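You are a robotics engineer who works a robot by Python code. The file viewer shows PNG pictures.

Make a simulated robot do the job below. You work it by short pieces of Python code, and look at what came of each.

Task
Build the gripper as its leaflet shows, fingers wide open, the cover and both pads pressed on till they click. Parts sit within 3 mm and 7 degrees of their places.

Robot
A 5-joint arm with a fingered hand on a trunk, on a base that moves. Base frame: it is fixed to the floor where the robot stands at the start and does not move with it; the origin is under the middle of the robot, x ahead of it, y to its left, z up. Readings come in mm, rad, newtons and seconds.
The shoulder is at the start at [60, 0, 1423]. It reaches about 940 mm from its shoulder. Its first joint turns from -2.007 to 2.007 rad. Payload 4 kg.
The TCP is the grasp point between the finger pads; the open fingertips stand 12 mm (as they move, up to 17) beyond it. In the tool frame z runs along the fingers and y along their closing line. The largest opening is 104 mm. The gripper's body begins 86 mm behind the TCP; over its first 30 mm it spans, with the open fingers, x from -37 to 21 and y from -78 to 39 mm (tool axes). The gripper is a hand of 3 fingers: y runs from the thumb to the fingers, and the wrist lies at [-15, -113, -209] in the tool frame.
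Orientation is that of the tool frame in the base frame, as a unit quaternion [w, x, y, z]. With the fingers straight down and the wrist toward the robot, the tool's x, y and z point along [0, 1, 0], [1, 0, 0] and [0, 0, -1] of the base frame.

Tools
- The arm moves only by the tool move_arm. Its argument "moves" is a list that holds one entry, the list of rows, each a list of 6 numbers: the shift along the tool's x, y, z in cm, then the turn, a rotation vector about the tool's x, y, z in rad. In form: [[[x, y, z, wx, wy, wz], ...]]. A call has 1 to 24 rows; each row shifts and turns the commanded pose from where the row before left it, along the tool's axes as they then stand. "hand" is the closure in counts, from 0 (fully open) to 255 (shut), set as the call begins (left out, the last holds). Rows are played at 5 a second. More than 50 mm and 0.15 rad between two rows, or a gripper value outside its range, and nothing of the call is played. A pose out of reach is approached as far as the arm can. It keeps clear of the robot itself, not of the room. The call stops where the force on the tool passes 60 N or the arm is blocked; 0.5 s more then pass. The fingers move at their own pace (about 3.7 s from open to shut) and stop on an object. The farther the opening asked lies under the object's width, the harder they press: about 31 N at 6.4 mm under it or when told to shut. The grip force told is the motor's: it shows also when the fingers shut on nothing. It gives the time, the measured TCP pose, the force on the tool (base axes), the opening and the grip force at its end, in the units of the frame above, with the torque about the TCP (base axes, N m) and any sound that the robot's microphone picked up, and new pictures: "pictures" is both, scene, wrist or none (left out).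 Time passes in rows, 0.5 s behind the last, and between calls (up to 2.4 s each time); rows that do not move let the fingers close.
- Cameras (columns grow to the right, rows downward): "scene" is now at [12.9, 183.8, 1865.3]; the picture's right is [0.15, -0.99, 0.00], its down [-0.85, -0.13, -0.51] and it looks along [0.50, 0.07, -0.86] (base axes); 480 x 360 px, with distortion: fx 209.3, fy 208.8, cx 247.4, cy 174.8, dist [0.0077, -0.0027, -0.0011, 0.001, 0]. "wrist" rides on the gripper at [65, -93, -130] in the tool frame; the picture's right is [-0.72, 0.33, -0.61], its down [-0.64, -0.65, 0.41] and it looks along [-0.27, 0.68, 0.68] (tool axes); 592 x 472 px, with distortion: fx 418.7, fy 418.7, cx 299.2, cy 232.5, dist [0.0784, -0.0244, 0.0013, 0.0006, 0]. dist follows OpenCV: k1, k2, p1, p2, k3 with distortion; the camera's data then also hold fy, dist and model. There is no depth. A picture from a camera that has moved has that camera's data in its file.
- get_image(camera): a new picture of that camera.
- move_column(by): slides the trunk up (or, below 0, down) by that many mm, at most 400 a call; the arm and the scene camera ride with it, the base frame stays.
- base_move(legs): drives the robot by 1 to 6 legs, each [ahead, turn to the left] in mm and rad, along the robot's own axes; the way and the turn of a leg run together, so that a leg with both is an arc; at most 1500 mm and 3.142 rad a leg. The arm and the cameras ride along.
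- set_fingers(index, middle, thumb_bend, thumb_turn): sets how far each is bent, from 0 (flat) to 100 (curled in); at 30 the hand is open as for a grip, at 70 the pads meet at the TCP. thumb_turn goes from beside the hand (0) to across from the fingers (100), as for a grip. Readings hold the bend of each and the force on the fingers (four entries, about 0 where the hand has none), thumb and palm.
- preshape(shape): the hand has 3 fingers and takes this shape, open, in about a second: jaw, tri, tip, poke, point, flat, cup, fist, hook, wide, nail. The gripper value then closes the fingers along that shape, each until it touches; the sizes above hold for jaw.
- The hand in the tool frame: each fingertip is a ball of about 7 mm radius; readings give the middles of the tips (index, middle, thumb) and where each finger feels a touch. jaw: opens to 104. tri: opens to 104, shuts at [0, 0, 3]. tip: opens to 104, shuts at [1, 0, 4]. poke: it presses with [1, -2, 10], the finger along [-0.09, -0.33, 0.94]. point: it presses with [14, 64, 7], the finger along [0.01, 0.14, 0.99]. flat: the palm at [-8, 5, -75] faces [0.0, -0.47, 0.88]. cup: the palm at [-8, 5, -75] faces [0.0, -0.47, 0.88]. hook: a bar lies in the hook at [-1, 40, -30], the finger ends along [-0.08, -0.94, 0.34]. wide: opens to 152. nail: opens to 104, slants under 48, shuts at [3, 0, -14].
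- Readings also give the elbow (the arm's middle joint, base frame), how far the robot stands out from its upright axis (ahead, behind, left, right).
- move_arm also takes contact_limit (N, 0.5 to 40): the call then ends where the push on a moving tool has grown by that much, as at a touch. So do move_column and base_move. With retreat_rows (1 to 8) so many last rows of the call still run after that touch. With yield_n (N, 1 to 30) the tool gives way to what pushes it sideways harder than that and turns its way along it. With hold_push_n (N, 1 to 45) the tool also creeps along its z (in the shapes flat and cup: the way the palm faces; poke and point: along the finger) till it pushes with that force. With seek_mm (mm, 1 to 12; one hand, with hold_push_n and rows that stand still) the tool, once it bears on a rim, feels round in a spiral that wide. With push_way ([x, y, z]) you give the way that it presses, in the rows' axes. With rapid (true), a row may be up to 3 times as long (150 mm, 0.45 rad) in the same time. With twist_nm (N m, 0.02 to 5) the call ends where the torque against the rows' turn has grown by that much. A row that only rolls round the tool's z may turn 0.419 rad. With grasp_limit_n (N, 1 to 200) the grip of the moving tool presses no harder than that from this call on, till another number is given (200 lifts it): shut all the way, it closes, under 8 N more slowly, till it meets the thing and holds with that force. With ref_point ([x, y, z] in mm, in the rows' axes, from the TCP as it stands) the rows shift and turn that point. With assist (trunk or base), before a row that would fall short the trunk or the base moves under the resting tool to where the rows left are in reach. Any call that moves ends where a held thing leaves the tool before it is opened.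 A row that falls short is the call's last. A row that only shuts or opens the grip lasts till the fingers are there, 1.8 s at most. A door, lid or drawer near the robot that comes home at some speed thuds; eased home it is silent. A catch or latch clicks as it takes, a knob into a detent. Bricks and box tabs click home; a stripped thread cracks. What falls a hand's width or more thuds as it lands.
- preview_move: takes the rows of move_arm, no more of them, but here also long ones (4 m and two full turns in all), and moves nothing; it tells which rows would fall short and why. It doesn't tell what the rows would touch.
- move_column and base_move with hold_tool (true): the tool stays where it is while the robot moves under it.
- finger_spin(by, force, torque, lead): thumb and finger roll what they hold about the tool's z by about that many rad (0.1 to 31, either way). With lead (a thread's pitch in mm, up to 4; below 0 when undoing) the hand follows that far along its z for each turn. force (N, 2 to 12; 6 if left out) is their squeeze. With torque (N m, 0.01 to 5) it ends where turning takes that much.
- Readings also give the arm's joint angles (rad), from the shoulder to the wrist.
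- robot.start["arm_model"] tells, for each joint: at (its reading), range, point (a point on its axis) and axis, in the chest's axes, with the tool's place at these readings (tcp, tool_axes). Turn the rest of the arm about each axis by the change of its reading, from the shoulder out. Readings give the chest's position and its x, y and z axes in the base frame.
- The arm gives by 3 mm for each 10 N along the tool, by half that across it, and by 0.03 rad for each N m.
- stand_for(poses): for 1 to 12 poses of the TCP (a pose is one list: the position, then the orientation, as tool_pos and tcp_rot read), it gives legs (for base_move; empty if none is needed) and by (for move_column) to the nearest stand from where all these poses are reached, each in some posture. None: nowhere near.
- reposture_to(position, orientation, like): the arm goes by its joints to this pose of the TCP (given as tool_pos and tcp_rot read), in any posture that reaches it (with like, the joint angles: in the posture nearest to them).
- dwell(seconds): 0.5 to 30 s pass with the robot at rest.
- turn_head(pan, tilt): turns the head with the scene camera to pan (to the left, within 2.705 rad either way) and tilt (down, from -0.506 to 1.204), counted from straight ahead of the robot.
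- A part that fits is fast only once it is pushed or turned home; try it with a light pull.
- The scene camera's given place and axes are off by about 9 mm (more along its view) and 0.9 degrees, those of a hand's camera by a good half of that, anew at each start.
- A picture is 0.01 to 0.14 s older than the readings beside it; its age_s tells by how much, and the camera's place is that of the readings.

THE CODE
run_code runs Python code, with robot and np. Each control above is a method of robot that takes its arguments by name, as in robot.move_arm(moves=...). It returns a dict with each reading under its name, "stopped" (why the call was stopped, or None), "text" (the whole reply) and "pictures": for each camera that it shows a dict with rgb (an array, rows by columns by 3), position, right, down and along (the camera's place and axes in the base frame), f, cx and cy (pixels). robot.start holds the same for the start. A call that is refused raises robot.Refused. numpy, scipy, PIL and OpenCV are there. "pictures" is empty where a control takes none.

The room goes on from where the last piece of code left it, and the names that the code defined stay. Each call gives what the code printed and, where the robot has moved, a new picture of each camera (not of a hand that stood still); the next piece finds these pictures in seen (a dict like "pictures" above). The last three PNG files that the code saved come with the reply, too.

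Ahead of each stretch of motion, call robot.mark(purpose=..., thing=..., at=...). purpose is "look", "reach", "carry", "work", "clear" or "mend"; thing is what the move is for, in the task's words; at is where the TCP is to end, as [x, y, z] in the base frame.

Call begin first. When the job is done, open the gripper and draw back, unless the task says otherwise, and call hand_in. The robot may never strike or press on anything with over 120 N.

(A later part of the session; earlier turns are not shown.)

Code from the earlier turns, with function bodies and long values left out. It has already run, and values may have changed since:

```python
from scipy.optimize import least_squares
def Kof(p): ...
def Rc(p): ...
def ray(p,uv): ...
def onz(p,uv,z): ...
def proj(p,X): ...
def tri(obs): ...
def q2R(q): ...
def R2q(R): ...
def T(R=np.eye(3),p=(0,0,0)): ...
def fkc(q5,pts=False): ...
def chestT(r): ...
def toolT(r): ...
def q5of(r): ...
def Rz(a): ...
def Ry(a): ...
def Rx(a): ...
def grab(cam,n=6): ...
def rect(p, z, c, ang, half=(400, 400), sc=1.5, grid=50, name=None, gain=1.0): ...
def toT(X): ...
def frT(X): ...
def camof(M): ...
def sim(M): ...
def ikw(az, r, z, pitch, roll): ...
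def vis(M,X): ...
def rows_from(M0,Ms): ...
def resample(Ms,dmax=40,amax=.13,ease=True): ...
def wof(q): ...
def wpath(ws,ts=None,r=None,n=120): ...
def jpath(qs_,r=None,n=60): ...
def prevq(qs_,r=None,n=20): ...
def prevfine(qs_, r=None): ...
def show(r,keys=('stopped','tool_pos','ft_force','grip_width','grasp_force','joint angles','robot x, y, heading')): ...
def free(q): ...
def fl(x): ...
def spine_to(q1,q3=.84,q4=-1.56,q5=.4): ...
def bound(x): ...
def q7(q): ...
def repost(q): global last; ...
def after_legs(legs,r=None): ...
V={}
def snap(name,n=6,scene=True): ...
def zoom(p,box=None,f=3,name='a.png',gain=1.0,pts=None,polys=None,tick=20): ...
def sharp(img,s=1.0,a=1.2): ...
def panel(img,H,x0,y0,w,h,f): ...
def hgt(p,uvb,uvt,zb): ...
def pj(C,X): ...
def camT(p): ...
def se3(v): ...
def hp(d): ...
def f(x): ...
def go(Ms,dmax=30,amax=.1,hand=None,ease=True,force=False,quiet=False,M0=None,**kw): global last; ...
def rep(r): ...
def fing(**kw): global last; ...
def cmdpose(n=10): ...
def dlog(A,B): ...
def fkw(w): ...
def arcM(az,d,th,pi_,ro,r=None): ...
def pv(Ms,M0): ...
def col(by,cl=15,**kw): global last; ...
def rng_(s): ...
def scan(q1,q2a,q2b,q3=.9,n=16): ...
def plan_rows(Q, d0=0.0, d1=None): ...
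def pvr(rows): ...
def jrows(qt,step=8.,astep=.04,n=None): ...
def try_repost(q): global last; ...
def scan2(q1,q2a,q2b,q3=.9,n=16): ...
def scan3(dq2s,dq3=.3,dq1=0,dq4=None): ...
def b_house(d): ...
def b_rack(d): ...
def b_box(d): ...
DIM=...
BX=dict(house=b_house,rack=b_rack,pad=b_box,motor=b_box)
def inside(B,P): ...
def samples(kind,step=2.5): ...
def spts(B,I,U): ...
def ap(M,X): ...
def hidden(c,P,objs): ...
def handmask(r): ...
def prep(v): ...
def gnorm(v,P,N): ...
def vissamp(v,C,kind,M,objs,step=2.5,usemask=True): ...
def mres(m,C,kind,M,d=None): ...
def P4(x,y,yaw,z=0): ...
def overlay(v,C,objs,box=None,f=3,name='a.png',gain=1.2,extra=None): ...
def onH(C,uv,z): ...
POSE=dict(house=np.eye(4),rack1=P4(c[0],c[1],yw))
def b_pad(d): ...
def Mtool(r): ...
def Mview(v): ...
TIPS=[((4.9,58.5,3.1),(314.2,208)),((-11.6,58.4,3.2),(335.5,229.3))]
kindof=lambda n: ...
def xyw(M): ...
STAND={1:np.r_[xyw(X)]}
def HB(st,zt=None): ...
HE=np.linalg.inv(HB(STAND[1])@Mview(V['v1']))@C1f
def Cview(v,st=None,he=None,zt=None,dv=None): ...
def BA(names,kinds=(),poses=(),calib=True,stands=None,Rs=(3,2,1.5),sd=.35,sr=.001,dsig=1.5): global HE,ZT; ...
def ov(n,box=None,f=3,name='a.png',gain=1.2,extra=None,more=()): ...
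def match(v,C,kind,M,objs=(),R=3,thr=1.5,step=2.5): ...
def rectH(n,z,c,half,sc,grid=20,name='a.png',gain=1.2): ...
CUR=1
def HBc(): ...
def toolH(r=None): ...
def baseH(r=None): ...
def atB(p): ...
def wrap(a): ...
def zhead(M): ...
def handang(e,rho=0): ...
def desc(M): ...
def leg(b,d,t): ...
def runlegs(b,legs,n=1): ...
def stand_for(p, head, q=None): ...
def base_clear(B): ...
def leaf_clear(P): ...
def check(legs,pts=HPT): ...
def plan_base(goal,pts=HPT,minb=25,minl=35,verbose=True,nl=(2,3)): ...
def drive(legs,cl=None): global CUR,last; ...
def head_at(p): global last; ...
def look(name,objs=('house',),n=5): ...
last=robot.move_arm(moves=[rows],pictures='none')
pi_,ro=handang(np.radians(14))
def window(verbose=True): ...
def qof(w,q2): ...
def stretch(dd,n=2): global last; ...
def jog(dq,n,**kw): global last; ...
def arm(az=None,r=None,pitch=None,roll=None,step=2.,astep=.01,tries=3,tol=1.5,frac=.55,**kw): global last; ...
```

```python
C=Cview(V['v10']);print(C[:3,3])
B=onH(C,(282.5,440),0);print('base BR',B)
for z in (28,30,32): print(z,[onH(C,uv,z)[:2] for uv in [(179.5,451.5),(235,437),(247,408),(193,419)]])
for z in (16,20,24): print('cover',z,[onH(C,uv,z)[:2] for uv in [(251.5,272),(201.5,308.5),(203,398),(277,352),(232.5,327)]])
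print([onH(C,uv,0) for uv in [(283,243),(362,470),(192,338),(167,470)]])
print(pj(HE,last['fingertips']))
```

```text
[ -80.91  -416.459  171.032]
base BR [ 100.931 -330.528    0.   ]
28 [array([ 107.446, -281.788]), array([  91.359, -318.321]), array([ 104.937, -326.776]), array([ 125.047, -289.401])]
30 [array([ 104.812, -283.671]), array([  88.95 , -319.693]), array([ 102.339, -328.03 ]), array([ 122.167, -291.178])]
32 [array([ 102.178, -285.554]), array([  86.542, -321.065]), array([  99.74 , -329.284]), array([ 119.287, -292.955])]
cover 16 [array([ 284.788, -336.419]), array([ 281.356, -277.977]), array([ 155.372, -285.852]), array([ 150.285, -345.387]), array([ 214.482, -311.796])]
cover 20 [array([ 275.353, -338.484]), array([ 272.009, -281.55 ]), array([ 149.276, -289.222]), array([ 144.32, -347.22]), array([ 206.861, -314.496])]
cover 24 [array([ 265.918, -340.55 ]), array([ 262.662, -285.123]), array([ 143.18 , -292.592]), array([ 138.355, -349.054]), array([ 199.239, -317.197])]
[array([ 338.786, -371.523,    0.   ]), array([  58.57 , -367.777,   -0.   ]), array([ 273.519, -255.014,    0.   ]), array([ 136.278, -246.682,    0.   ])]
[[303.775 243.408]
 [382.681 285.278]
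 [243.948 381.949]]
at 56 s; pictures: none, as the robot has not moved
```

```python
def b_motor(d): return np.array([(-d[0],d[0],-d[1],d[1],0,d[2]),(-d[3],d[3],d[4]-d[3],d[4]+d[3],d[2],d[5])])
BX['motor']=b_motor;DIM['motor']=np.array([8.5,19.5,31,3.2,10,45.])
POSE['motor']=P4(103.3,-306,np.radians(156))
def b_cover(d):
    w,l,t,sw,s0,s1,z0=d   # z0: only a fitting offset
    return np.array([(-w,-sw,-l,l,z0,z0+t),(sw,w,-l,l,z0,z0+t),(-sw,sw,-l,-s1,z0,z0+t),(-sw,sw,s1,l,z0,z0+t),(-sw,sw,-s0,s0,z0,z0+t)])
BX['cover']=b_cover;DIM['cover']=np.array([28.3,66.4,7,10,20,61,0.]);POSE['cover']=P4(207,-314.3,np.radians(93.6),13)
robot.mark(purpose='reach',thing='motor',at=atB(np.r_[toolH()[:2,3],50]))
col(-38,10)
look('v11',['motor','cover']);V['v10']['objs']=['motor','cover']
BA(['v10','v11'],['motor','cover'],['motor','cover'],calib=False,stands=[],Rs=(5,3,2),dsig=1)
ov('v10',(150,230,370,472),4,gain=1.6);ov('v11',(100,160,370,472),4,'b.png',gain=1.6,extra=ap(toolH(),last['fingertips']));
```

```text
t 58.6 tcp [709.8, -59.1, 850.8] q [-1.241  2.321  0.379 -0.998  1.393] col 1436.2 F [0.8, 0.3, -0.2] w 57.2 0.0 []
('dim', 'motor') [ 9.924 19.606 31.942  3.693  9.615 47.605] +- 
('dim', 'cover') [28.859 67.392  7.88   9.471 20.179 62.023 -0.805] +- 
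('pose', 'motor') [ 102.803 -306.778    2.726] +- [0.655 0.443 0.006]
('pose', 'cover') [ 206.123 -314.283    1.632] +- [1.457 0.575 0.001]
dv max [0.116 0.189 0.618 0.001 0.    0.001] [[('motor', 119, 0.27), ('cover', 516, 0.13)], [('motor', 185, 0.17), ('cover', 651, 0.12)]]
at 59 s; pictures: scene, wrist, a.png, b.png
```

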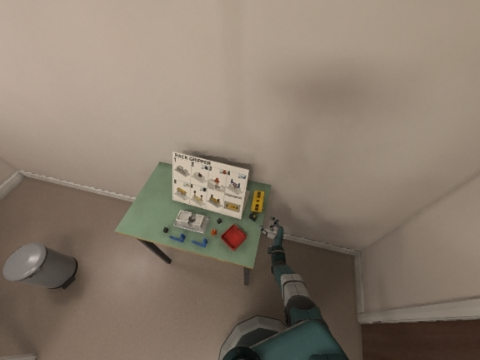

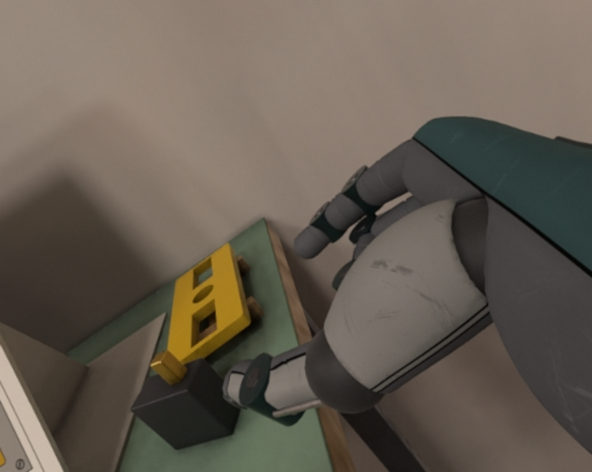

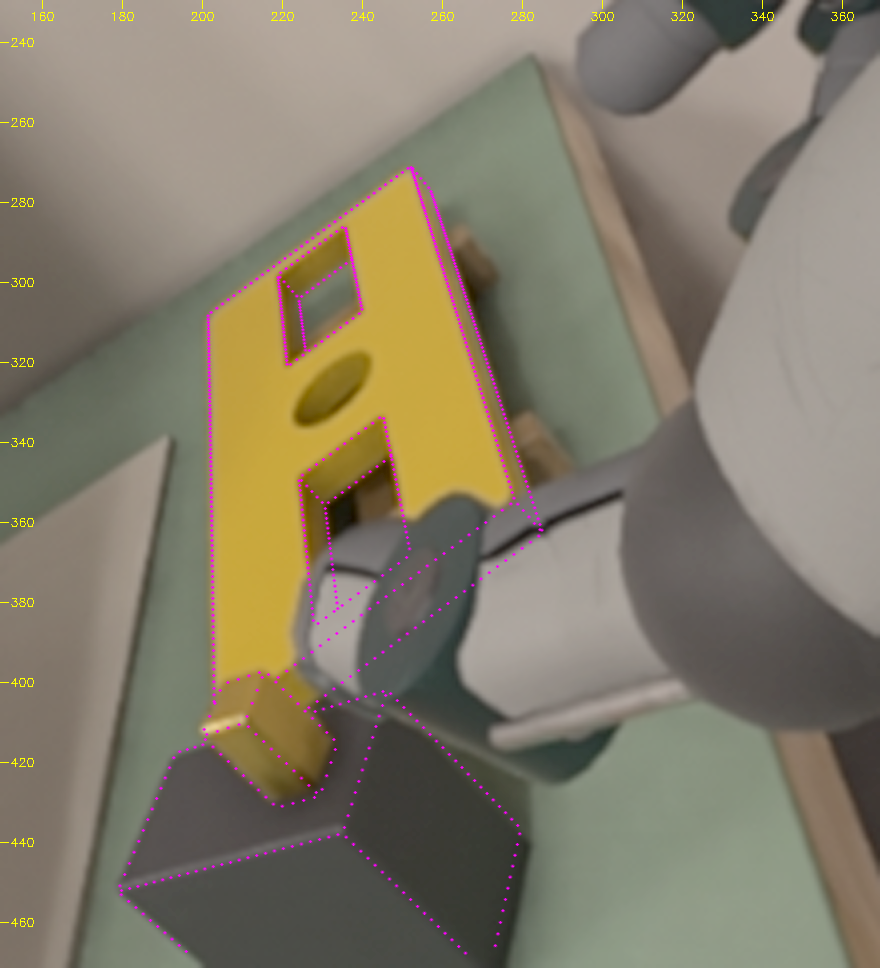

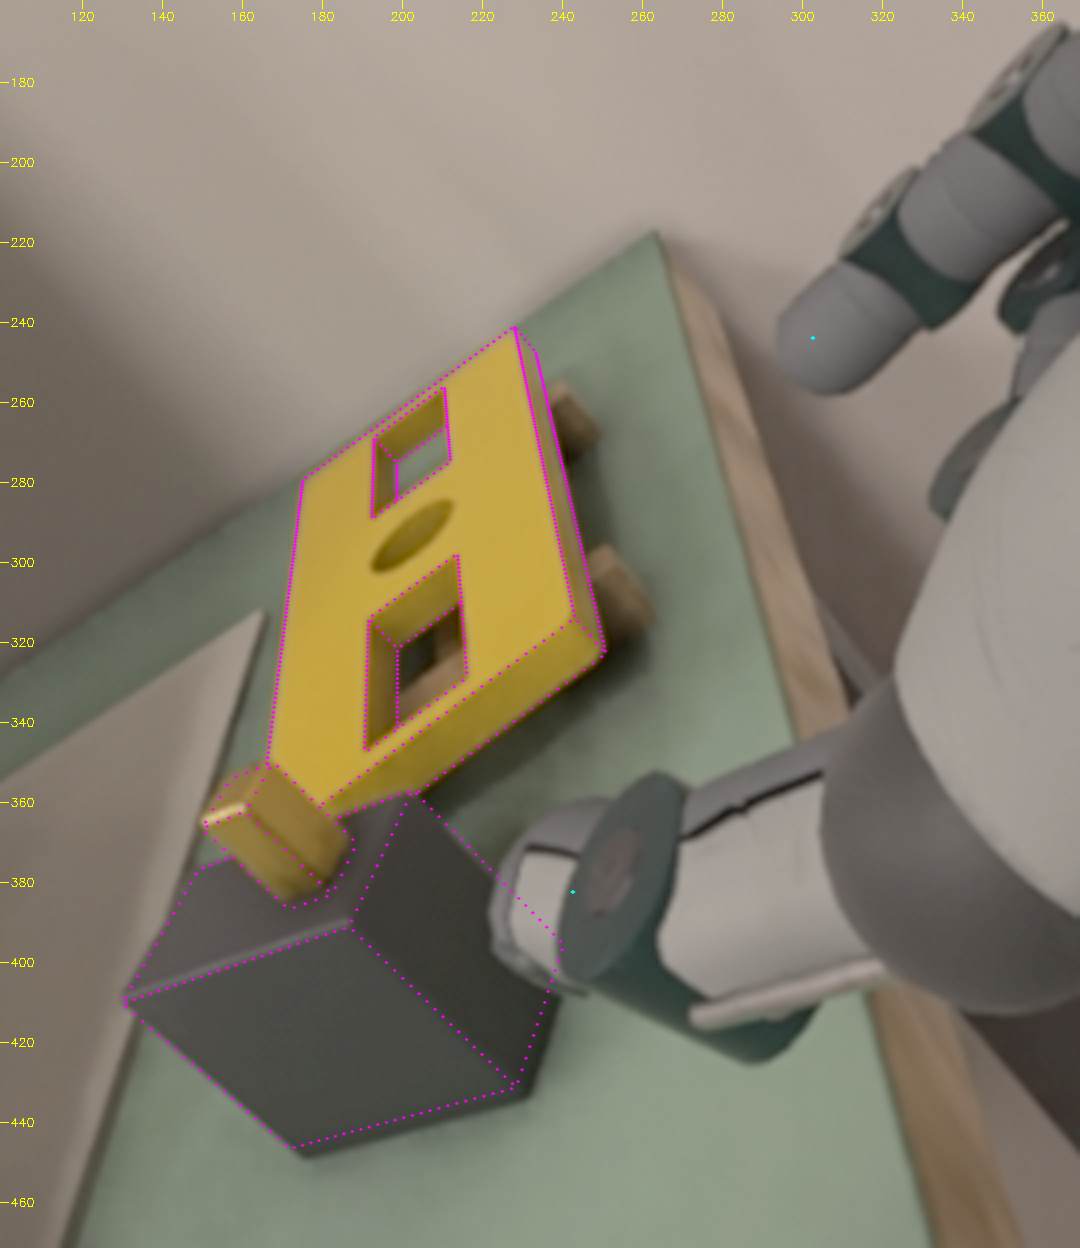

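```python
def tipfit(v,c0=None):
    prep(v);F=np.array(v['r']['fingertips'][0]);c=pj(HE,F)[0]+[2,1] if c0 is None else np.array(c0,float);R=6.4*418.7/np.linalg.norm(F-HE[:3,3])
    for it in range(3):
        a=np.radians(np.arange(70,226,6));N=np.c_[np.cos(a),np.sin(a)];ss=np.arange(-4,4.01,.1)
        G=gnorm(v,c+(R+ss)[None,:,None]*N[:,None,:],N[:,None,:]);P=c+(R+ss[G.argmax(1)])[:,None]*N
        o=least_squares(lambda x:np.linalg.norm(P-x[:2],axis=1)-x[2],np.r_[c,R],loss='soft_l1',f_scale=.3);c,R=o.x[:2],o.x[2]
    return F,c,R,R*np.linalg.norm(F-HE[:3,3])/418.7
for n in ('v5','v8','v10'):
    t=tipfit(V[n]);print(t)
    if n!='v5': TIPS.append((t[0],t[1]))
DIM['motor'][[2,5]]=34,49.3;POSE['motor']=P4(100,-308.5,2.726)
BA(['v10','v11'],['motor','cover'],['motor','cover'],calib=False,stands=[],Rs=(4,2),dsig=1)
BA(['v1','v3','v5','v7','v10','v11'],['house','rack','pad','motor','cover'],['rack1','pad1','motor','cover'],stands=[1],Rs=(2,1.5),dsig=.7,sd=.5)
ov('v11',(100,200,370,472),4,'b.png',gain=1.6,extra=ap(toolH(),last['fingertips']));
```

```text
(array([ 1. , 58.2,  1.9]), array([322.151, 214.222]), np.float64(13.139770038881935), np.float64(6.7436643239799325))
(array([ 1. , 58.2,  1.9]), array([321.752, 214.658]), np.float64(12.834776412342661), np.float64(6.587133834310179))
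(array([ 1.3, 35.6,  3.7]), array([306.654, 244.903]), np.float64(13.714690447766348), np.float64(6.5609276692849035))
('dim', 'motor') [ 9.706 19.243 34.206  3.649  9.471 49.795] +- 
('dim', 'cover') [28.832 67.212  7.895  9.463 20.214 62.085 -0.536] +- 
('pose', 'motor') [  99.43  -308.776    2.727] +- [0.432 0.333 0.005]
('pose', 'cover') [ 205.943 -314.371    1.632] +- [1.365 0.544 0.001]
dv max [0.165 0.279 0.533 0.001 0.    0.   ] [[('motor', 119, 0.14), ('cover', 518, 0.12)], [('motor', 217, 0.22), ('cover', 651, 0.13)]]
he [ 1.079  3.177 -4.88  -0.015  0.01  -0.009] +- [1.074 0.767 3.025 0.004 0.005 0.002]
zt [801.845] +- [1.291]
('st', 1) [-549.164  -54.853   -0.427] +- [3.149 2.707 0.006]
('dim', 'house') [ 42.834  89.13    2.73   27.961  66.417  53.071   4.458   5.24   42.642   3.046 -22.642  19.225   9.695  10.18  -30.442] +- 
('dim', 'rack') [ 8.228  5.704 42.716  6.756  3.15  58.079 23.252  5.999 70.599  9.227] +- 
('dim', 'pad') [10.408  8.337 17.146 11.996  8.342 21.847] +- 
('dim', 'motor') [ 9.754 19.286 34.325  3.667  9.46  49.923] +- 
('dim', 'cover') [28.867 67.205  7.925  9.477 20.193 62.111 -0.323] +- 
('pose', 'rack1') [-93.783   4.359  -0.101] +- [0.752 0.207 0.003]
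('pose', 'pad1') [-80.589 110.366   0.084] +- [0.756 0.418 0.008]
('pose', 'motor') [  99.617 -308.262    2.726] +- [2.867 0.656 0.007]
('pose', 'cover') [ 205.93  -314.196    1.631] +- [3.082 0.903 0.006]
dv max [0.268 0.484 0.691 0.001 0.    0.001] [[('house', 347, 0.18), ('rack1', 340, 0.12), ('pad1', 129, 0.12)], [('house', 333, 0.24), ('rack1', 343, 0.12), ('pad1', 149, 0.14)], [('house', 387, 0.15), ('rack1', 123, 0.2)], [('house', 318, 0.2), ('rack1', 67, 0.26)], [('motor', 122, 0.13), ('cover', 514, 0.12)], [('motor', 208, 0.18), ('cover', 642, 0.12)]]
at 59 s; pictures: b.png
```

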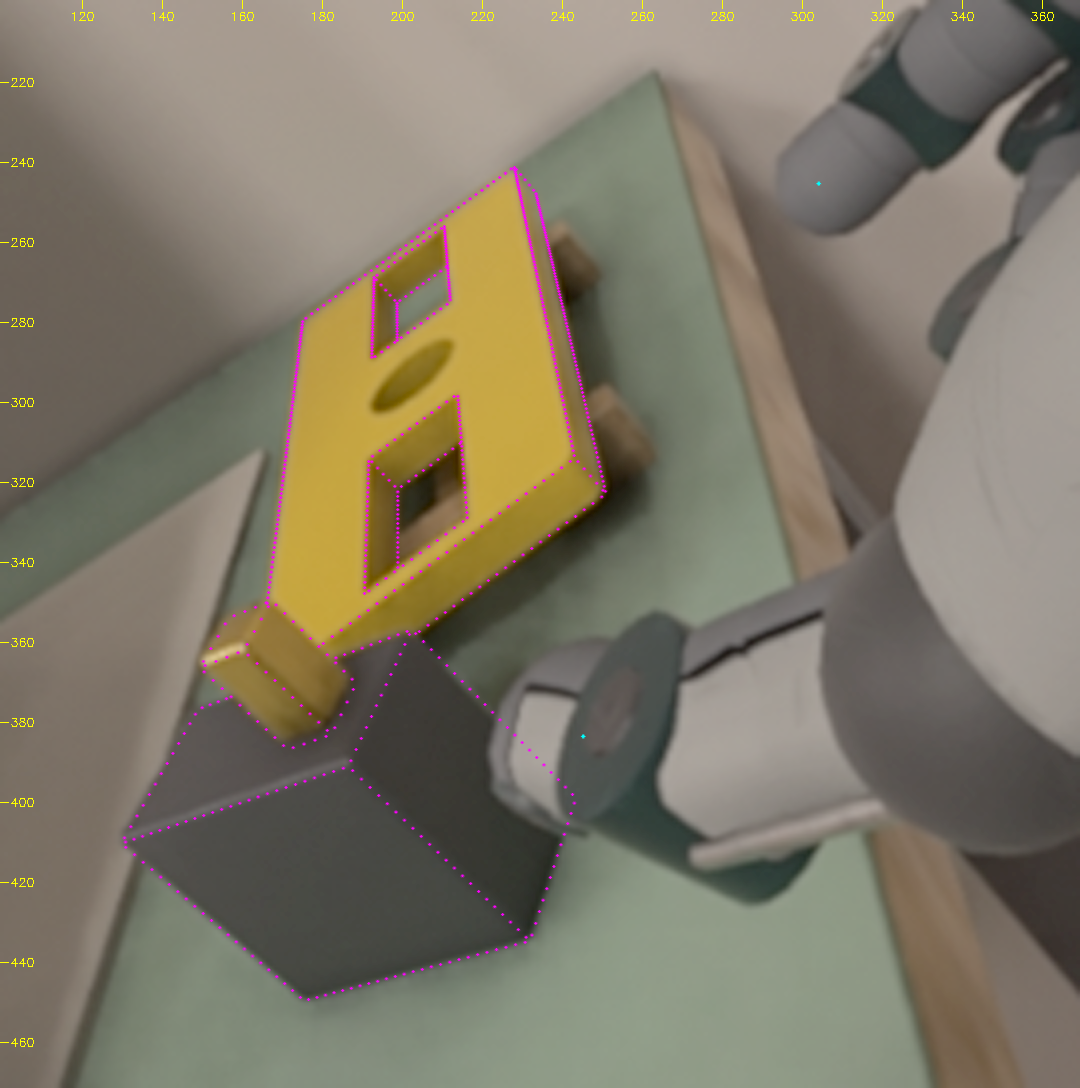

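```python
def arc_to(p,pt=(0,0,3.5)):
    b=baseH();M=np.linalg.inv(P4(*b))@toolH()
    o=least_squares(lambda x:ap(P4(*leg(b,*x))@M,pt)[0,:2]-np.array(p[:2]),[0,0.],x_scale=[100,.1])
    print('arc',o.x,'final head',np.degrees(wrap(zhead(toolH())+o.x[1])));return [o.x]
def sweep(legs,pts,n=8):
    b=baseH();M=np.linalg.inv(P4(*b))@toolH();return np.array([ap(P4(*x)@M,pts) for x in runlegs(b,legs,n)])
legs=arc_to(POSE['motor'][:2,3]);S=sweep(legs,last['fingertips'])
print(np.array([ap(np.linalg.inv(POSE['motor']),s_).ravel() for s_ in S]).round(0))
```

```text
arc [144.935   0.296] final head 69.50222889884287
[[-41.  85.  51.   9. 127.  50.  29.  70.  46.]
 [-42.  74.  51.   7. 117.  50.  29.  61.  46.]
 [-42.  63.  51.   5. 108.  50.  29.  53.  46.]
 [-42.  52.  51.   3.  99.  50.  29.  44.  46.]
 [-42.  41.  51.   2.  89.  50.  30.  36.  46.]
 [-41.  30.  51.   1.  80.  50.  31.  28.  46.]
 [-39.  19.  51.   1.  71.  50.  33.  19.  46.]
 [-38.   8.  51.   1.  61.  50.  34.  11.  46.]
 [-35.  -3.  51.   1.  52.  50.  36.   3.  46.]]
at 59 s; pictures: none, as the robot has not moved
```

```python
def coarse(v,names,span=12,step=1.5,yspan=.02,what='stand'):
    C=Cview(v);P=[];N=[]
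    for n in names:
        _,_,p,_,nn=vissamp(v,C,kindof(n),POSE[n],[],4 if n in('house','cover') else 2,False);P.append(p);N.append(nn)
    P=np.vstack(P);N=np.vstack(N);c=P.mean(0);c[2]=0;best=[]
    g=np.arange(-span,span+.1,step);G=np.array([(a,b,0) for a in g for b in g])
    for yw in np.linspace(-yspan,yspan,5 if yspan<.1 else 13):
        Q=((P-c)@Rz(yw).T+c)[None]+G[:,None];u=pj(C,Q.reshape(-1,3)).reshape(len(G),-1,2);ui=np.clip(u,0,[591,471]).astype(int)
        sc=(np.minimum(gnorm(v,u,N[None]),8)-.5*np.minimum(gnorm(v,u,N[None,:,::-1]*[1,-1]),8));sc=np.where(v['m'][ui[...,1],ui[...,0]]==0,sc,1.5).mean(1);k=sc.argmax();best.append((sc[k],yw,G[k]))
    sc,yw,d=max(best,key=lambda t:t[0]);D=T(np.eye(3),c+d)@T(Rz(yw))@T(np.eye(3),-c)
    if what=='stand': STAND[v['st']]=xyw(np.linalg.inv(D)@P4(*STAND[v['st']]))
    else: POSE[names[0]]=D@POSE[names[0]]
    print('coarse',round(float(sc),1),round(yw,3),d[:2])
def locate(name,objs,span=12,step=1.5,yspan=.02,free=()):
    v=look(name,objs);fixed=[o for o in objs if o not in free];v['objs']=fixed;M0=toolH()
    coarse(v,fixed,span,step,yspan);BA([name],calib=False,Rs=(4,2,1.5),sd=.4)
    if free:
        for o in free: coarse(v,[o],6,1,.05,'pose')
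        v['objs']=list(objs);BA([name],poses=free,calib=False,Rs=(3,1.5),sd=.4)
    print('tool',desc(toolH()@se3(v['dv'])),'shift',dlog(M0,toolH())[[0,1,5]]);return v
robot.mark(purpose='reach',thing='motor',at=atB(POSE['motor'][:3,3]+[0,0,26]))
drive(legs);locate('v12',['motor','cover'])
ov('v12',(130,160,400,472),3,gain=1.6,extra=ap(toolH(),last['fingertips']));print(ap(np.linalg.inv(POSE['motor'])@toolH(),last['fingertips']))
```

```text
t 60.3 tcp [704.8, 18.4, 849.1] q [-1.241  2.323  0.377 -0.997  1.393] col 1436.0 F [0.4, 0.8, -1.1] w 57.2 0.0 []
  base want [-472.841 -638.61    -0.692] odom [-474.987 -637.659   -0.697] xyz [ 101.2 -312.7   47.7] head 69.2 e 12.2 rho 3.4
coarse 2.6 0.02 [ 3.  -1.5]
('st', 3) [-552.614  -40.175   -0.423] +- [0.844 1.396 0.002]
dv max [0.433 0.027 0.094 0.    0.    0.   ] [[('motor', 33, 0.53), ('cover', 187, 0.16)]]
tool xyz [  98.7 -312.3   48.1] head 69.5 e 12.2 rho 3.4 shift [-2.549  0.45   5.428]
[[-35.968  -1.886  50.32 ]
 [  0.305  52.297  48.959]
 [ 35.735   3.604  44.848]]
at 60 s; pictures: scene, wrist, a.png
```

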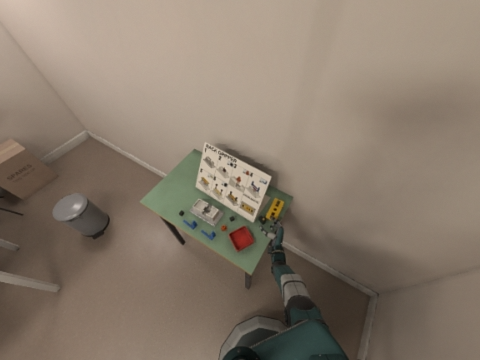

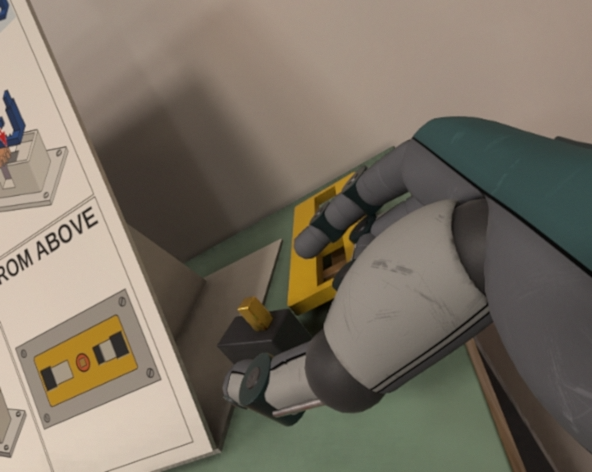

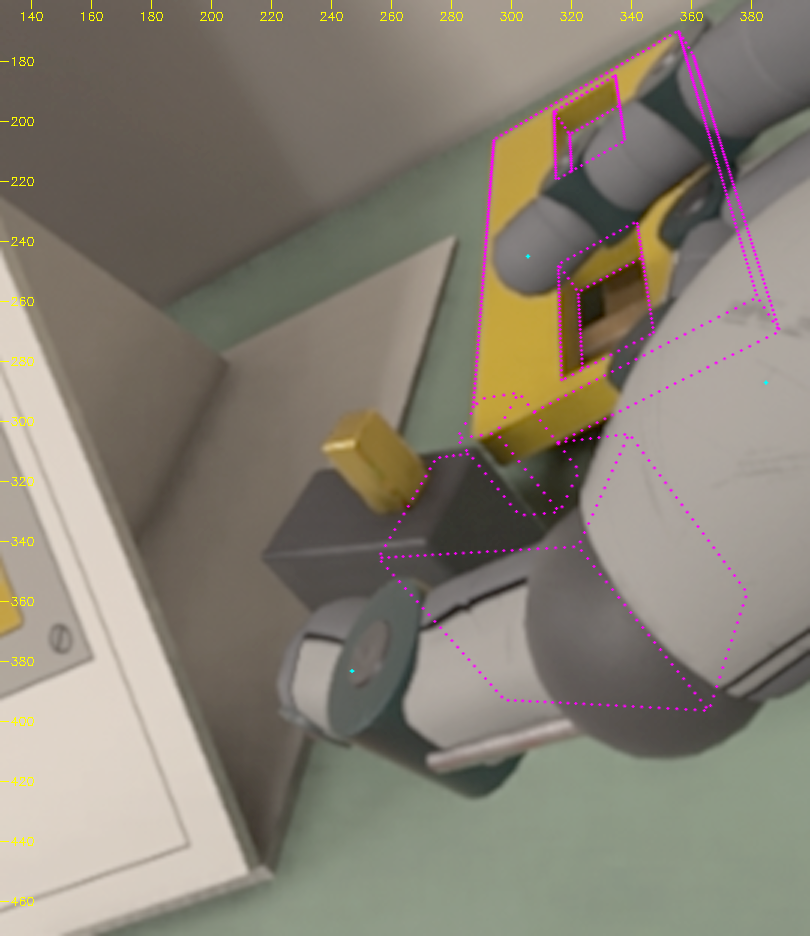

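```python
C=Cview(V['v12'])
print([onH(C,uv,34.3)[:2] for uv in [(216.5,345.3),(271,340),(288,307.5),(236,316.5)]],onH(C,(246,302.5),50))
print('foot',[onH(C,uv,1) for uv in [(282,238.5),(221,450)]])
a,b=onH(C,(216.5,345.3),34.3),onH(C,(271,340),34.3);yw=np.arctan2(*(b-a)[[1,0]])-np.pi/2;c=(a+b)/2-Rz(yw)@[9.75,0,0];POSE['motor']=P4(c[0],c[1],yw)
BA(['v12'],poses=['motor'],calib=False,Rs=(3,1.5))
ov('v12',(190,270,340,380),8,gain=1.8);print(ap(np.linalg.inv(POSE['motor'])@toolH(),last['fingertips']))
print(last['text'])
```

```text
[array([ 112.15, -259.87]), array([  97.525, -295.21 ]), array([ 115.185, -302.194]), array([ 128.795, -267.708])] [ 109.296 -290.406   50.   ]
foot [array([ 269.159, -256.066,    1.   ]), array([  82.357, -245.81 ,    1.   ])]
('st', 3) [-552.553  -39.944   -0.423] +- [0.798 1.642 0.002]
('pose', 'motor') [ 112.865 -281.502    2.736] +- [0.221 0.215 0.007]
dv max [0.38  0.023 0.082 0.    0.    0.   ] [[('motor', 153, 0.23), ('cover', 211, 0.13)]]
[[-34.344  28.247  50.32 ]
 [  2.492  82.048  48.959]
 [ 37.412  32.988  44.848]]
t: 60.3
tool_pos: [704.8, 18.4, 849.1]
tcp_rot: [-0.441, 0.519, 0.58, 0.447]
ft_force: [0.4, 0.8, -1.1]
wrist_torque: [0.0, 0.01, 0.03]
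grip_width: 57.2
grasp_force: 0.0
shape: tip
bend: [48.0, 93.0, 48.0, 100.0]
finger forces: [0.1, 0.1, 0.1, 0.0, 0.1, 0.0]
fingertips: [[1.3, 35.6, 3.7], [-8.7, -3.8, -47.3], [-0.1, -36.5, 2.7]]
joint angles: [-1.241, 2.323, 0.0, 0.377, 0.0, -0.997, 1.393]
elbow: [499.9, -348.5, 1178.3]
trunk travel left (down, up): [-950.0, 40.0]
robot x, y, heading: [316.3, -515.8, -0.269]
stands out: [303.0, 286.0, 646.0, 326.0]
chest position: [317.4, -516.4, 1436.0]
chest axes: [[0.9641, -0.2655, -0.0006], [0.2655, 0.9641, -0.0003], [0.0007, 0.0001, 1.0]]
head pan, tilt: [1.201, 0.949]
stops so far: 11
at 60 s; pictures: a.png
```

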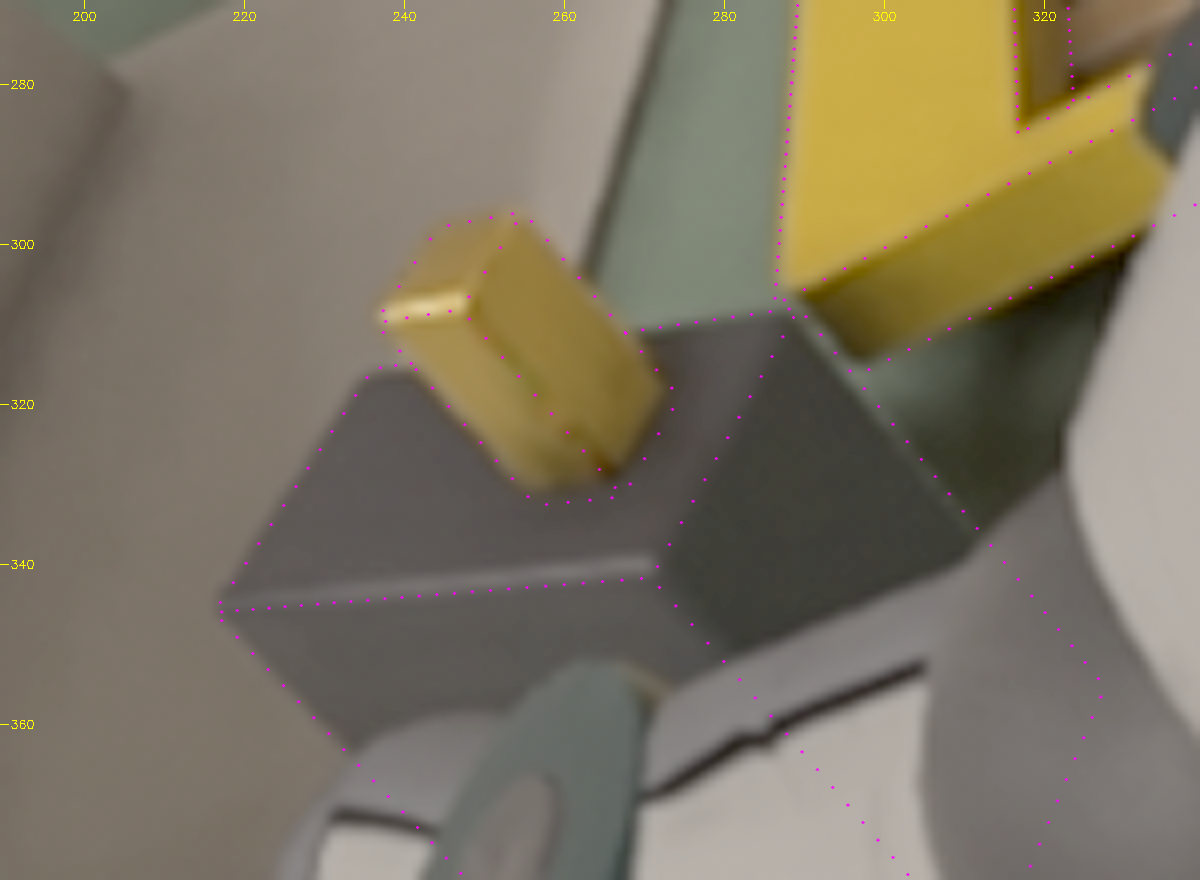

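```python
def hand(h,n=1,**kw):
    global last
    last=robot.move_arm(moves=[[[0.]*6]*n],hand=int(h),pictures='none',**kw);rep(last);print('  ',last['fingertips'],last['finger forces'])
robot.mark(purpose='mend',thing='motor',at=atB(POSE['motor'][:3,3]+[0,0,26]))
hand(135)
legs=arc_to(ap(POSE['motor'],(-1,10,0))[0]);drive(legs,4)
locate('v13',['motor','cover'],6,1,.01,free=['motor'])
ov('v13',(130,160,400,472),3,gain=1.6,extra=ap(toolH(),last['fingertips']));print(ap(np.linalg.inv(POSE['motor'])@toolH(),last['fingertips']))
```

```text
t 61.2 tcp [704.0, 17.9, 850.1] q [-1.241  2.323  0.377 -0.997  1.393] col 1437.5 F [-0.3, -0.9, -0.8] w 43.1 0.0 ['mean force: [-0.24, 0.02, 0.02]']
   [[0.0, 29.6, 4.2], [-8.7, -3.8, -47.3], [-0.2, -29.5, 3.5]] [0.0, 0.0, 0.0, 0.0, 0.1, 0.0]
arc [54.841  0.09 ] final head 74.71970408246662
t 62.8 tcp [709.4, 37.8, 850.0] q [-1.241  2.323  0.377 -0.997  1.393] col 1437.0 F [-0.5, -0.4, 0.8] w 48.3 0.0 []
  base want [-432.171 -673.084   -0.601] odom [-436.554 -670.972   -0.605] xyz [ 109.4 -296.2   48.8] head 74.5 e 12.2 rho 3.5
coarse 1.8 0.005 [2. 1.]
('st', 4) [-551.518  -36.299   -0.428] +- [3.412 9.147 0.013]
dv max [0. 0. 0. 0. 0. 0.] [[('cover', 35, 0.01)]]
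coarse 3.5 -0.05 [1. 1.]
('st', 4) [-551.717  -36.885   -0.427] +- [3.389 9.138 0.013]
('pose', 'motor') [ 113.586 -280.996    2.682] +- [0.52  0.59  0.016]
dv max [0.008 0.    0.002 0.    0.    0.   ] [[('motor', 112, 0.3), ('cover', 35, 0.04)]]
tool xyz [ 109.3 -295.6   48.8] head 74.3 e 12.2 rho 3.5 shift [-0.131  0.576 -3.754]
[[-31.777   5.49   49.69 ]
 [ -7.663  62.97   50.08 ]
 [ 28.518  18.065  45.836]]
at 63 s; pictures: scene, wrist, a.png
```

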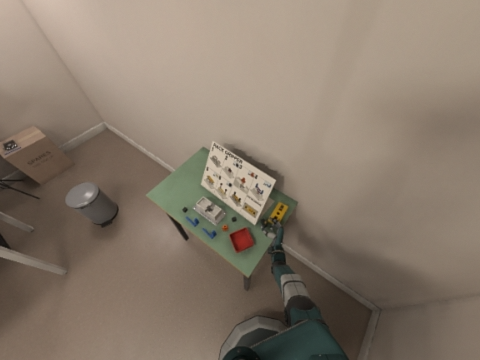

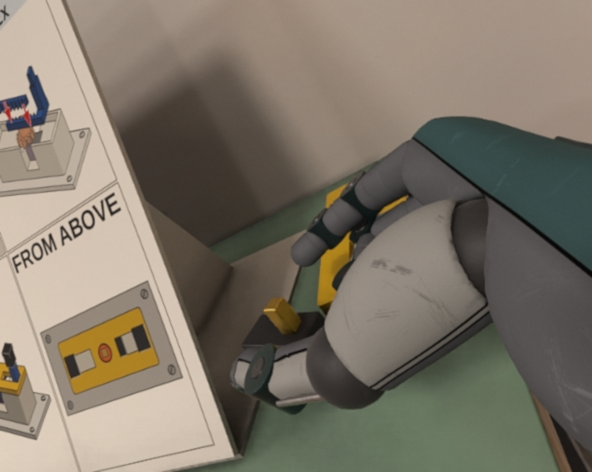

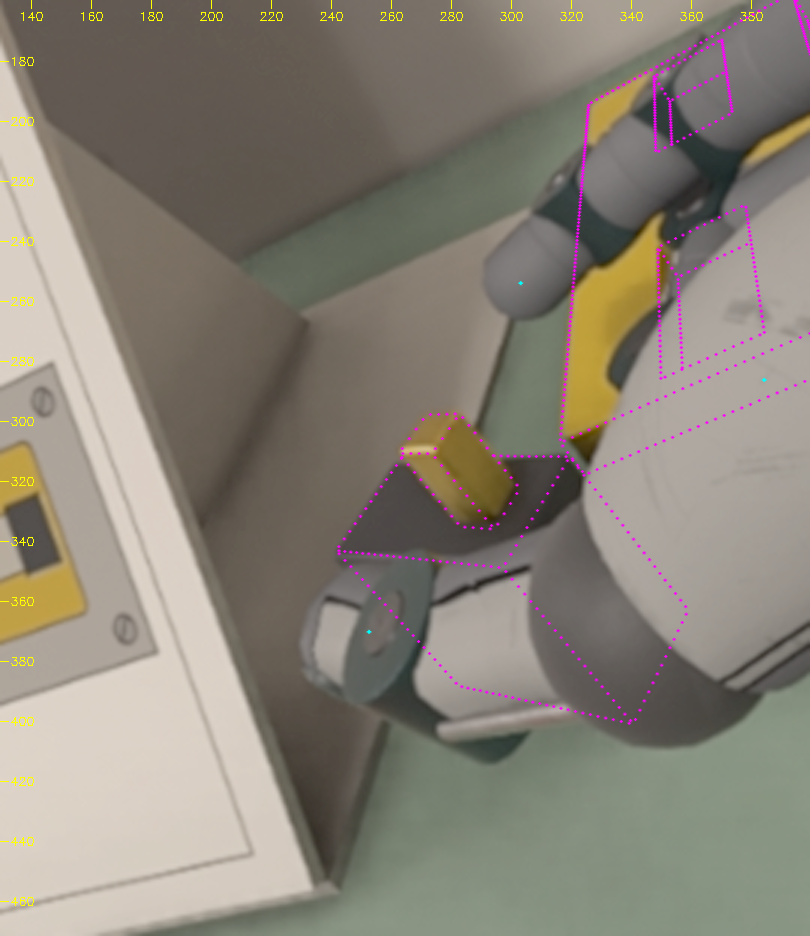

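```python
def comp(legs):
    legs=[np.array(l,float) for l in legs];l=legs[-1];l[0]+=np.sign(l[0])*min(3.,abs(l[0]));l[1]+=np.sign(l[1])*min(.003,abs(l[1]));return legs
POSE['motor']=P4(113.1,-281.3,2.725)
legs=arc_to(ap(POSE['motor'],(1.5,3,0))[0]);drive(comp(legs),4)
locate('v14',['motor','cover'],6,1,.01)
ov('v14',(130,160,400,472),3,gain=1.6,extra=ap(toolH(),last['fingertips']));print(ap(np.linalg.inv(POSE['motor'])@toolH(),last['fingertips']))
```

```text
arc [15.149  0.032] final head 76.12690835377451
t 63.9 tcp [706.3, 47.3, 849.6] q [-1.241  2.323  0.377 -0.997  1.393] col 1436.8 F [-0.5, 0.5, -0.2] w 48.3 0.0 []
  base want [-423.016 -678.453   -0.573] odom [-420.444 -679.551   -0.575] xyz [ 111.1 -286.8   48.9] head 76.2 e 12.2 rho 3.5
coarse 2.3 -0.005 [2. 1.]
('st', 5) [-553.599  -40.761   -0.421] +- [1.271 3.028 0.004]
dv max [0.094 0.006 0.02  0.    0.    0.   ] [[('motor', 92, 0.23), ('cover', 8, 0.32)]]
tool xyz [ 110.6 -287.    48.8] head 76.5 e 12.2 rho 3.5 shift [-0.49  -0.156  5.607]
[[-29.183  -3.184  49.78 ]
 [ -4.863  54.209  50.153]
 [ 31.153   9.176  45.866]]
at 64 s; pictures: scene, wrist, a.png
```

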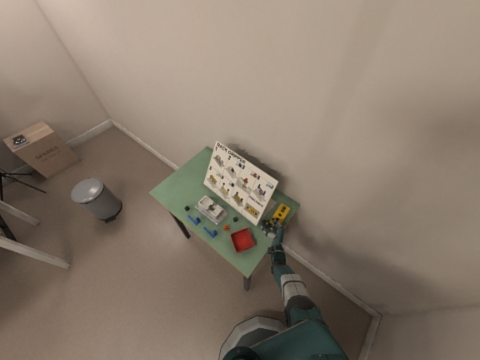

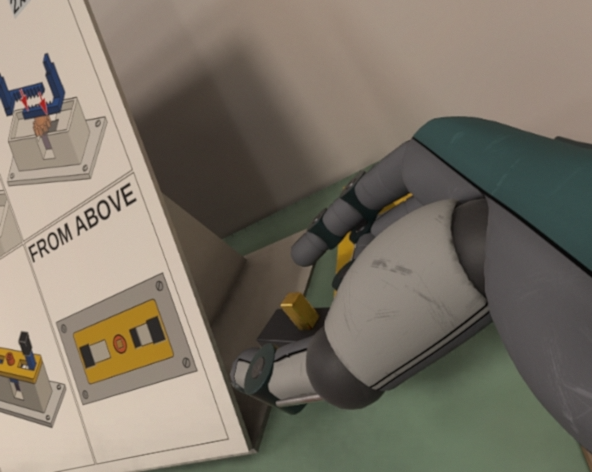

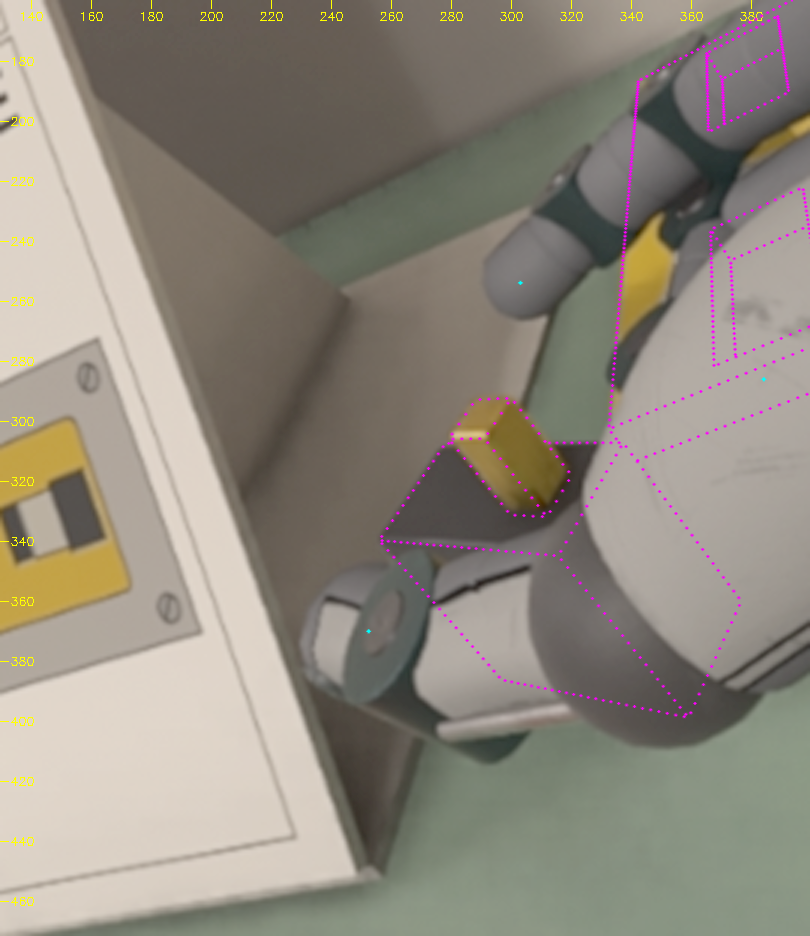

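```python
robot.mark(purpose='reach',thing='motor',at=atB(POSE['motor'][:3,3]+[0,0,28]))
col(-20,3);print(last['finger forces'])
if not last['stopped']:
    hand(255,2,grasp_limit_n=12)
    print(last['text'])
look('v15',['motor']);ov('v15',(180,200,400,430),4,gain=1.6,extra=ap(toolH(),last['fingertips']));print(ap(np.linalg.inv(POSE['motor'])@toolH(),last['fingertips']))
```

```text
t 65.9 tcp [706.1, 46.5, 830.3] q [-1.241  2.323  0.38  -0.998  1.391] col 1416.8 F [-0.4, -0.6, 1.3] w 48.3 0.0 ['touch: [-, [-18.2, 38.0, -27.0], -]']
[0.0, 1.0, 0.1, 0.0, 0.0, 0.0]
t 68.3 tcp [706.0, 46.6, 830.3] q [-1.241  2.323  0.379 -0.998  1.393] col 1416.9 F [0.7, -0.9, 0.6] w 15.4 5.5 ['mean force: [-0.15, -0.25, 0.82]', 'touch: [[1.2, 9.5, 5.0], -, [-0.2, -11.9, 2.0]]']
   [[1.2, 12.9, 3.8], [-8.9, -2.6, -53.2], [0.0, -17.7, 3.3]] [4.6, 0.1, 0.1, 0.0, 4.4, 0.1]
t: 68.3
tool_pos: [706.0, 46.6, 830.3]
tcp_rot: [-0.468, 0.482, 0.611, 0.419]
ft_force: [0.7, -0.9, 0.6]
mean force: [-0.15, -0.25, 0.82]
wrist_torque: [-0.01, 0.03, -0.01]
grip_width: 15.4
grasp_force: 5.5
shape: tip
bend: [64.0, 97.0, 62.0, 100.0]
finger forces: [4.6, 0.1, 0.1, 0.0, 4.4, 0.1]
fingertips: [[1.2, 12.9, 3.8], [-8.9, -2.6, -53.2], [0.0, -17.7, 3.3]]
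touch: [[1.2, 9.5, 5.0], -, [-0.2, -11.9, 2.0]]
joint angles: [-1.241, 2.323, 0.0, 0.379, 0.0, -0.998, 1.393]
elbow: [548.4, -342.8, 1157.9]
joints allow a turn about the tool's z of: [0.0, 0.0]
trunk travel left (down, up): [-930.0, 60.0]
robot x, y, heading: [385.4, -530.7, -0.147]
stands out: [302.0, 286.0, 639.0, 326.0]
chest position: [386.3, -531.9, 1416.9]
chest axes: [[0.9892, -0.1469, 0.0], [0.1469, 0.9892, -0.0002], [0.0, 0.0002, 1.0]]
head pan, tilt: [1.201, 0.949]
stops so far: 11
[[-12.041   0.799  29.34 ]
 [ -7.18   60.514  30.629]
 [ 17.801   7.055  26.442]]
at 68 s; pictures: scene, wrist, a.png
```

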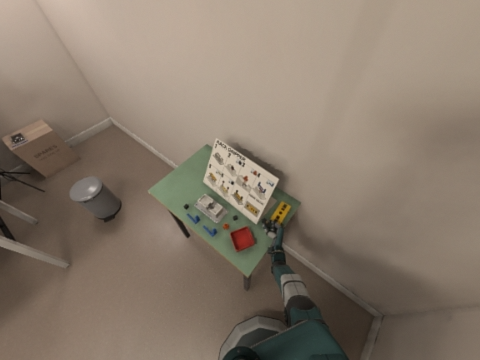

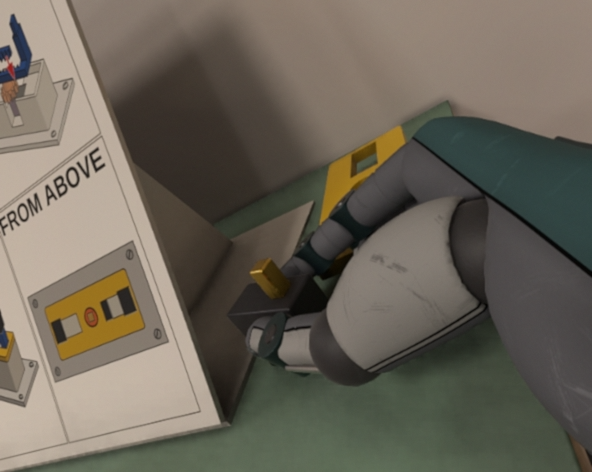

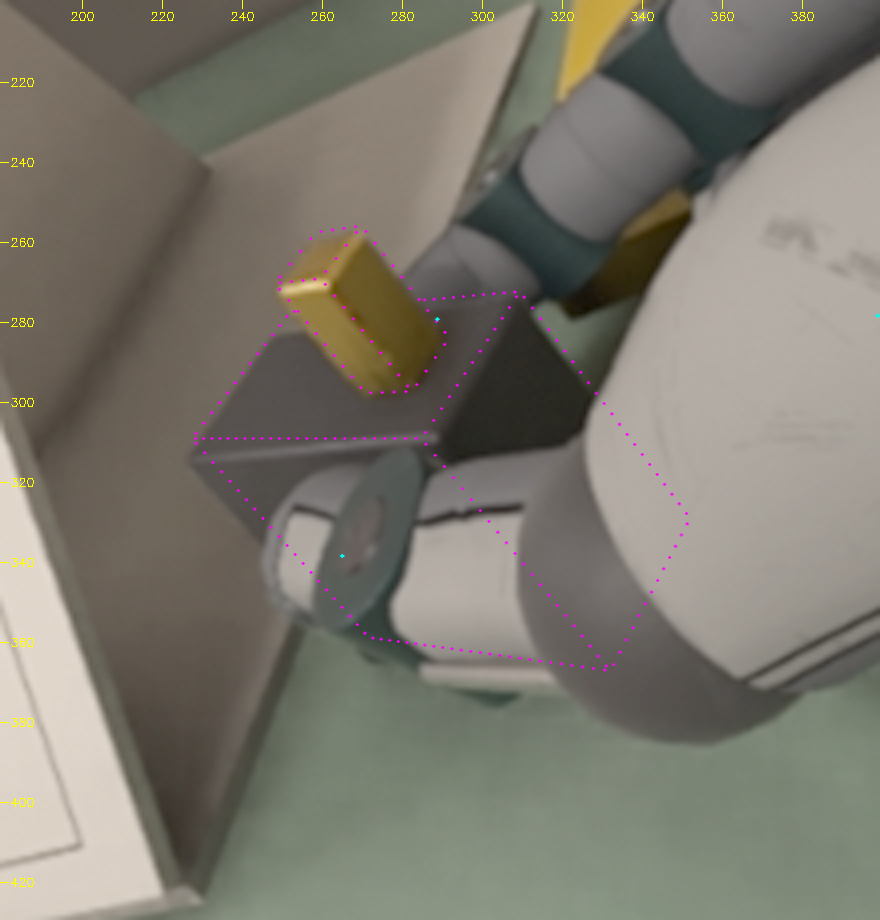

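```python
def guard(): return last['stopped'] and 'near the robot' in str(last['stopped'])
COLTOP=1476
def colto(z,cl=15,tries=4):
    for i in range(tries):
        by=min(z,COLTOP)-last['chest position'][2]
        if i and abs(by)<1.5: break
        col(by,cl)
        if not guard(): break
        q=q5of(last);tgt=2.331 if by>0 else 2.323
        stretch(float(np.clip((tgt-q[1])*348*(q[2]-.215),-.8,.8)))
    return not last['stopped']
robot.mark(purpose='carry',thing='motor',at=atB((110,-287,88)))
colto(COLTOP)
look('v16',[]);print(desc(toolH()),last['finger forces'])
```

```text
t 72.5 tcp [705.4, 46.5, 888.6] q [-1.241  2.327  0.374 -0.995  1.391] col 1475.7 F [0.2, 0.7, 0.1] w 16.0 5.6 ['touch: [[2.2, 7.6, 3.1], -, [-0.2, -12.5, 1.9]]']
xyz [ 109.2 -287.2   85.8] head 76.6 e 12.4 rho 3.5 [5.0, 0.1, 0.0, 0.0, 4.9, 0.0]
at 72 s; pictures: scene, wrist
```

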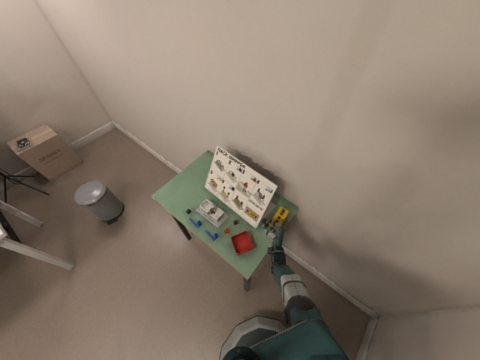

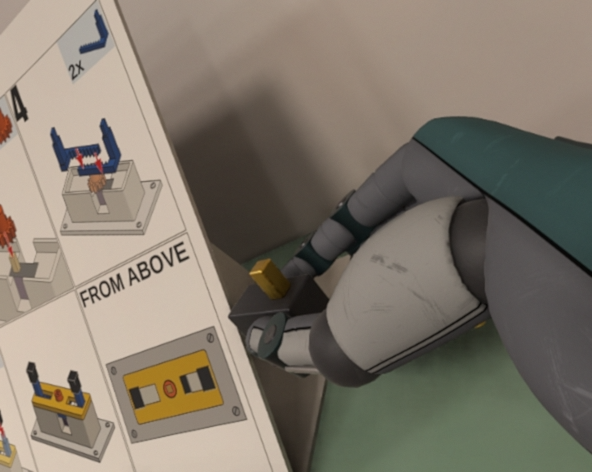

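```python
def fit_held(v,kind,G,dof=(0,1,2,3,4,5),Rs=(5,3,1.5),sig=(3,3,3,.1,.1,.1)):
    # G: part's pose in the tool frame
    G0=G.copy();x=np.zeros(6);dof=list(dof);sig=np.array(sig)
    for R in Rs:
        m=match(v,HE,kind,G0@se3(x),(),R,step=1.)
        def f(p):
            y=np.zeros(6);y[dof]=p;e=mres(m,HE,kind,G0@se3(y))/.4;return np.r_[np.sign(e)*np.sqrt(np.log1p(e*e))*.4,p/sig[dof]]
        o=least_squares(f,x[dof],x_scale='jac');x[dof]=o.x
    print('held fit',x,'+-',np.sqrt(np.diag(np.linalg.inv(o.jac.T@o.jac))),len(m['I']),np.median(abs(mres(m,HE,kind,G0@se3(x))/m['w'])).round(2))
    return G0@se3(x)
def pdesc(M): return 'xyz %s tilt(x,y) %s yaw %.1f'%(M[:3,3].round(1),np.degrees(M[:2,2]).round(1),np.degrees(xyw(M)[2]))
M15=HB(STAND[V['v15']['st']])@Mview(V['v15'])
G=fit_held(V['v15'],'motor',np.linalg.inv(M15)@POSE['motor']@P4(1.5,0,.1),(0,1,5));print(pdesc(M15@G))
G=fit_held(V['v16'],'motor',G,Rs=(2,1.5));print(pdesc(toolH()@G))
g=stand_for((-113,-340),np.radians(-5));legs=plan_base(g,minl=0)
print(sweep(legs,[[0,0,3]],6)[:,0].round(0))
```

```text
held fit [ 0.89   1.194  0.     0.     0.    -0.009] +- [0.087 0.167 0.008] 123 0.2
xyz [ 110.5 -281.6   -0. ] tilt(x,y) [0. 0.] yaw 161.3
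held fit [-1.851 -1.691 -1.799  0.011  0.008 -0.002] +- [0.707 0.788 0.431 0.005 0.009 0.009] 125 0.19
xyz [ 111.6 -280.1   55.7] tilt(x,y) [-0.2  0.9] yaw 161.2
from [-418.816 -682.641   -0.569] to [-581.284  124.59    -1.993] legs [[-178.7245654897127, -0.4651104763120156], [-707.991252633269, -0.9590776932733928]] clear (np.float64(84.80346326001626), np.float64(33.67790025302407))
[[ 110. -284.   85.]
 [ 115. -310.   85.]
 [ 118. -335.   85.]
 [ 118. -361.   85.]
 [ 117. -386.   85.]
 [ 114. -412.   85.]
 [ 109. -437.   85.]
 [  68. -436.   85.]
 [  27. -429.   85.]
 [ -12. -415.   85.]
 [ -49. -396.   85.]
 [ -82. -370.   85.]
 [-110. -340.   85.]]
at 72 s; pictures: none, as the robot has not moved
```

```python
robot.mark(purpose='carry',thing='motor',at=atB((-110,-330,28)))
drive(legs);print(last['finger forces'])
look('v17',[])
def table_pts(): 
    return np.r_[np.linspace((-147,-369,0),(-147,380,0),150),np.linspace((-147,-369,0),(337,-369,0),100)]
def sceneH(c,half,sc,name='b.png',z=0,grid=50):
    p=grab('scene',4);X=HBc()@camT(p);p.update(position=X[:3,3],right=X[:3,0],down=X[:3,1],along=X[:3,2]);rect(p,z,np.array(c,float),0,half,sc,grid,name,1.2);return p
ov('v17',f=2,extra=table_pts()[[*range(0,30),*range(150,250)]],more=[('cover',POSE['cover'])]);
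```

```text
t 78.3 tcp [542.4, -79.9, 890.0] q [-1.241  2.325  0.377 -0.997  1.393] col 1475.3 F [-0.6, -0.9, -0.3] w 16.0 5.5 ['touch: [[0.7, 8.7, 4.5], -, [0.5, -11.7, 2.8]]', 'cut short: leg 2']
  base want [-581.284  124.59    -1.993] odom [-575.054  116.335   -1.962] xyz [ -91.7 -333.6   85.8] head -3.3 e 12.3 rho 3.4
[5.0, 0.1, 0.0, 0.0, 5.0, 0.0]
at 78 s; pictures: scene, wrist, a.png
```

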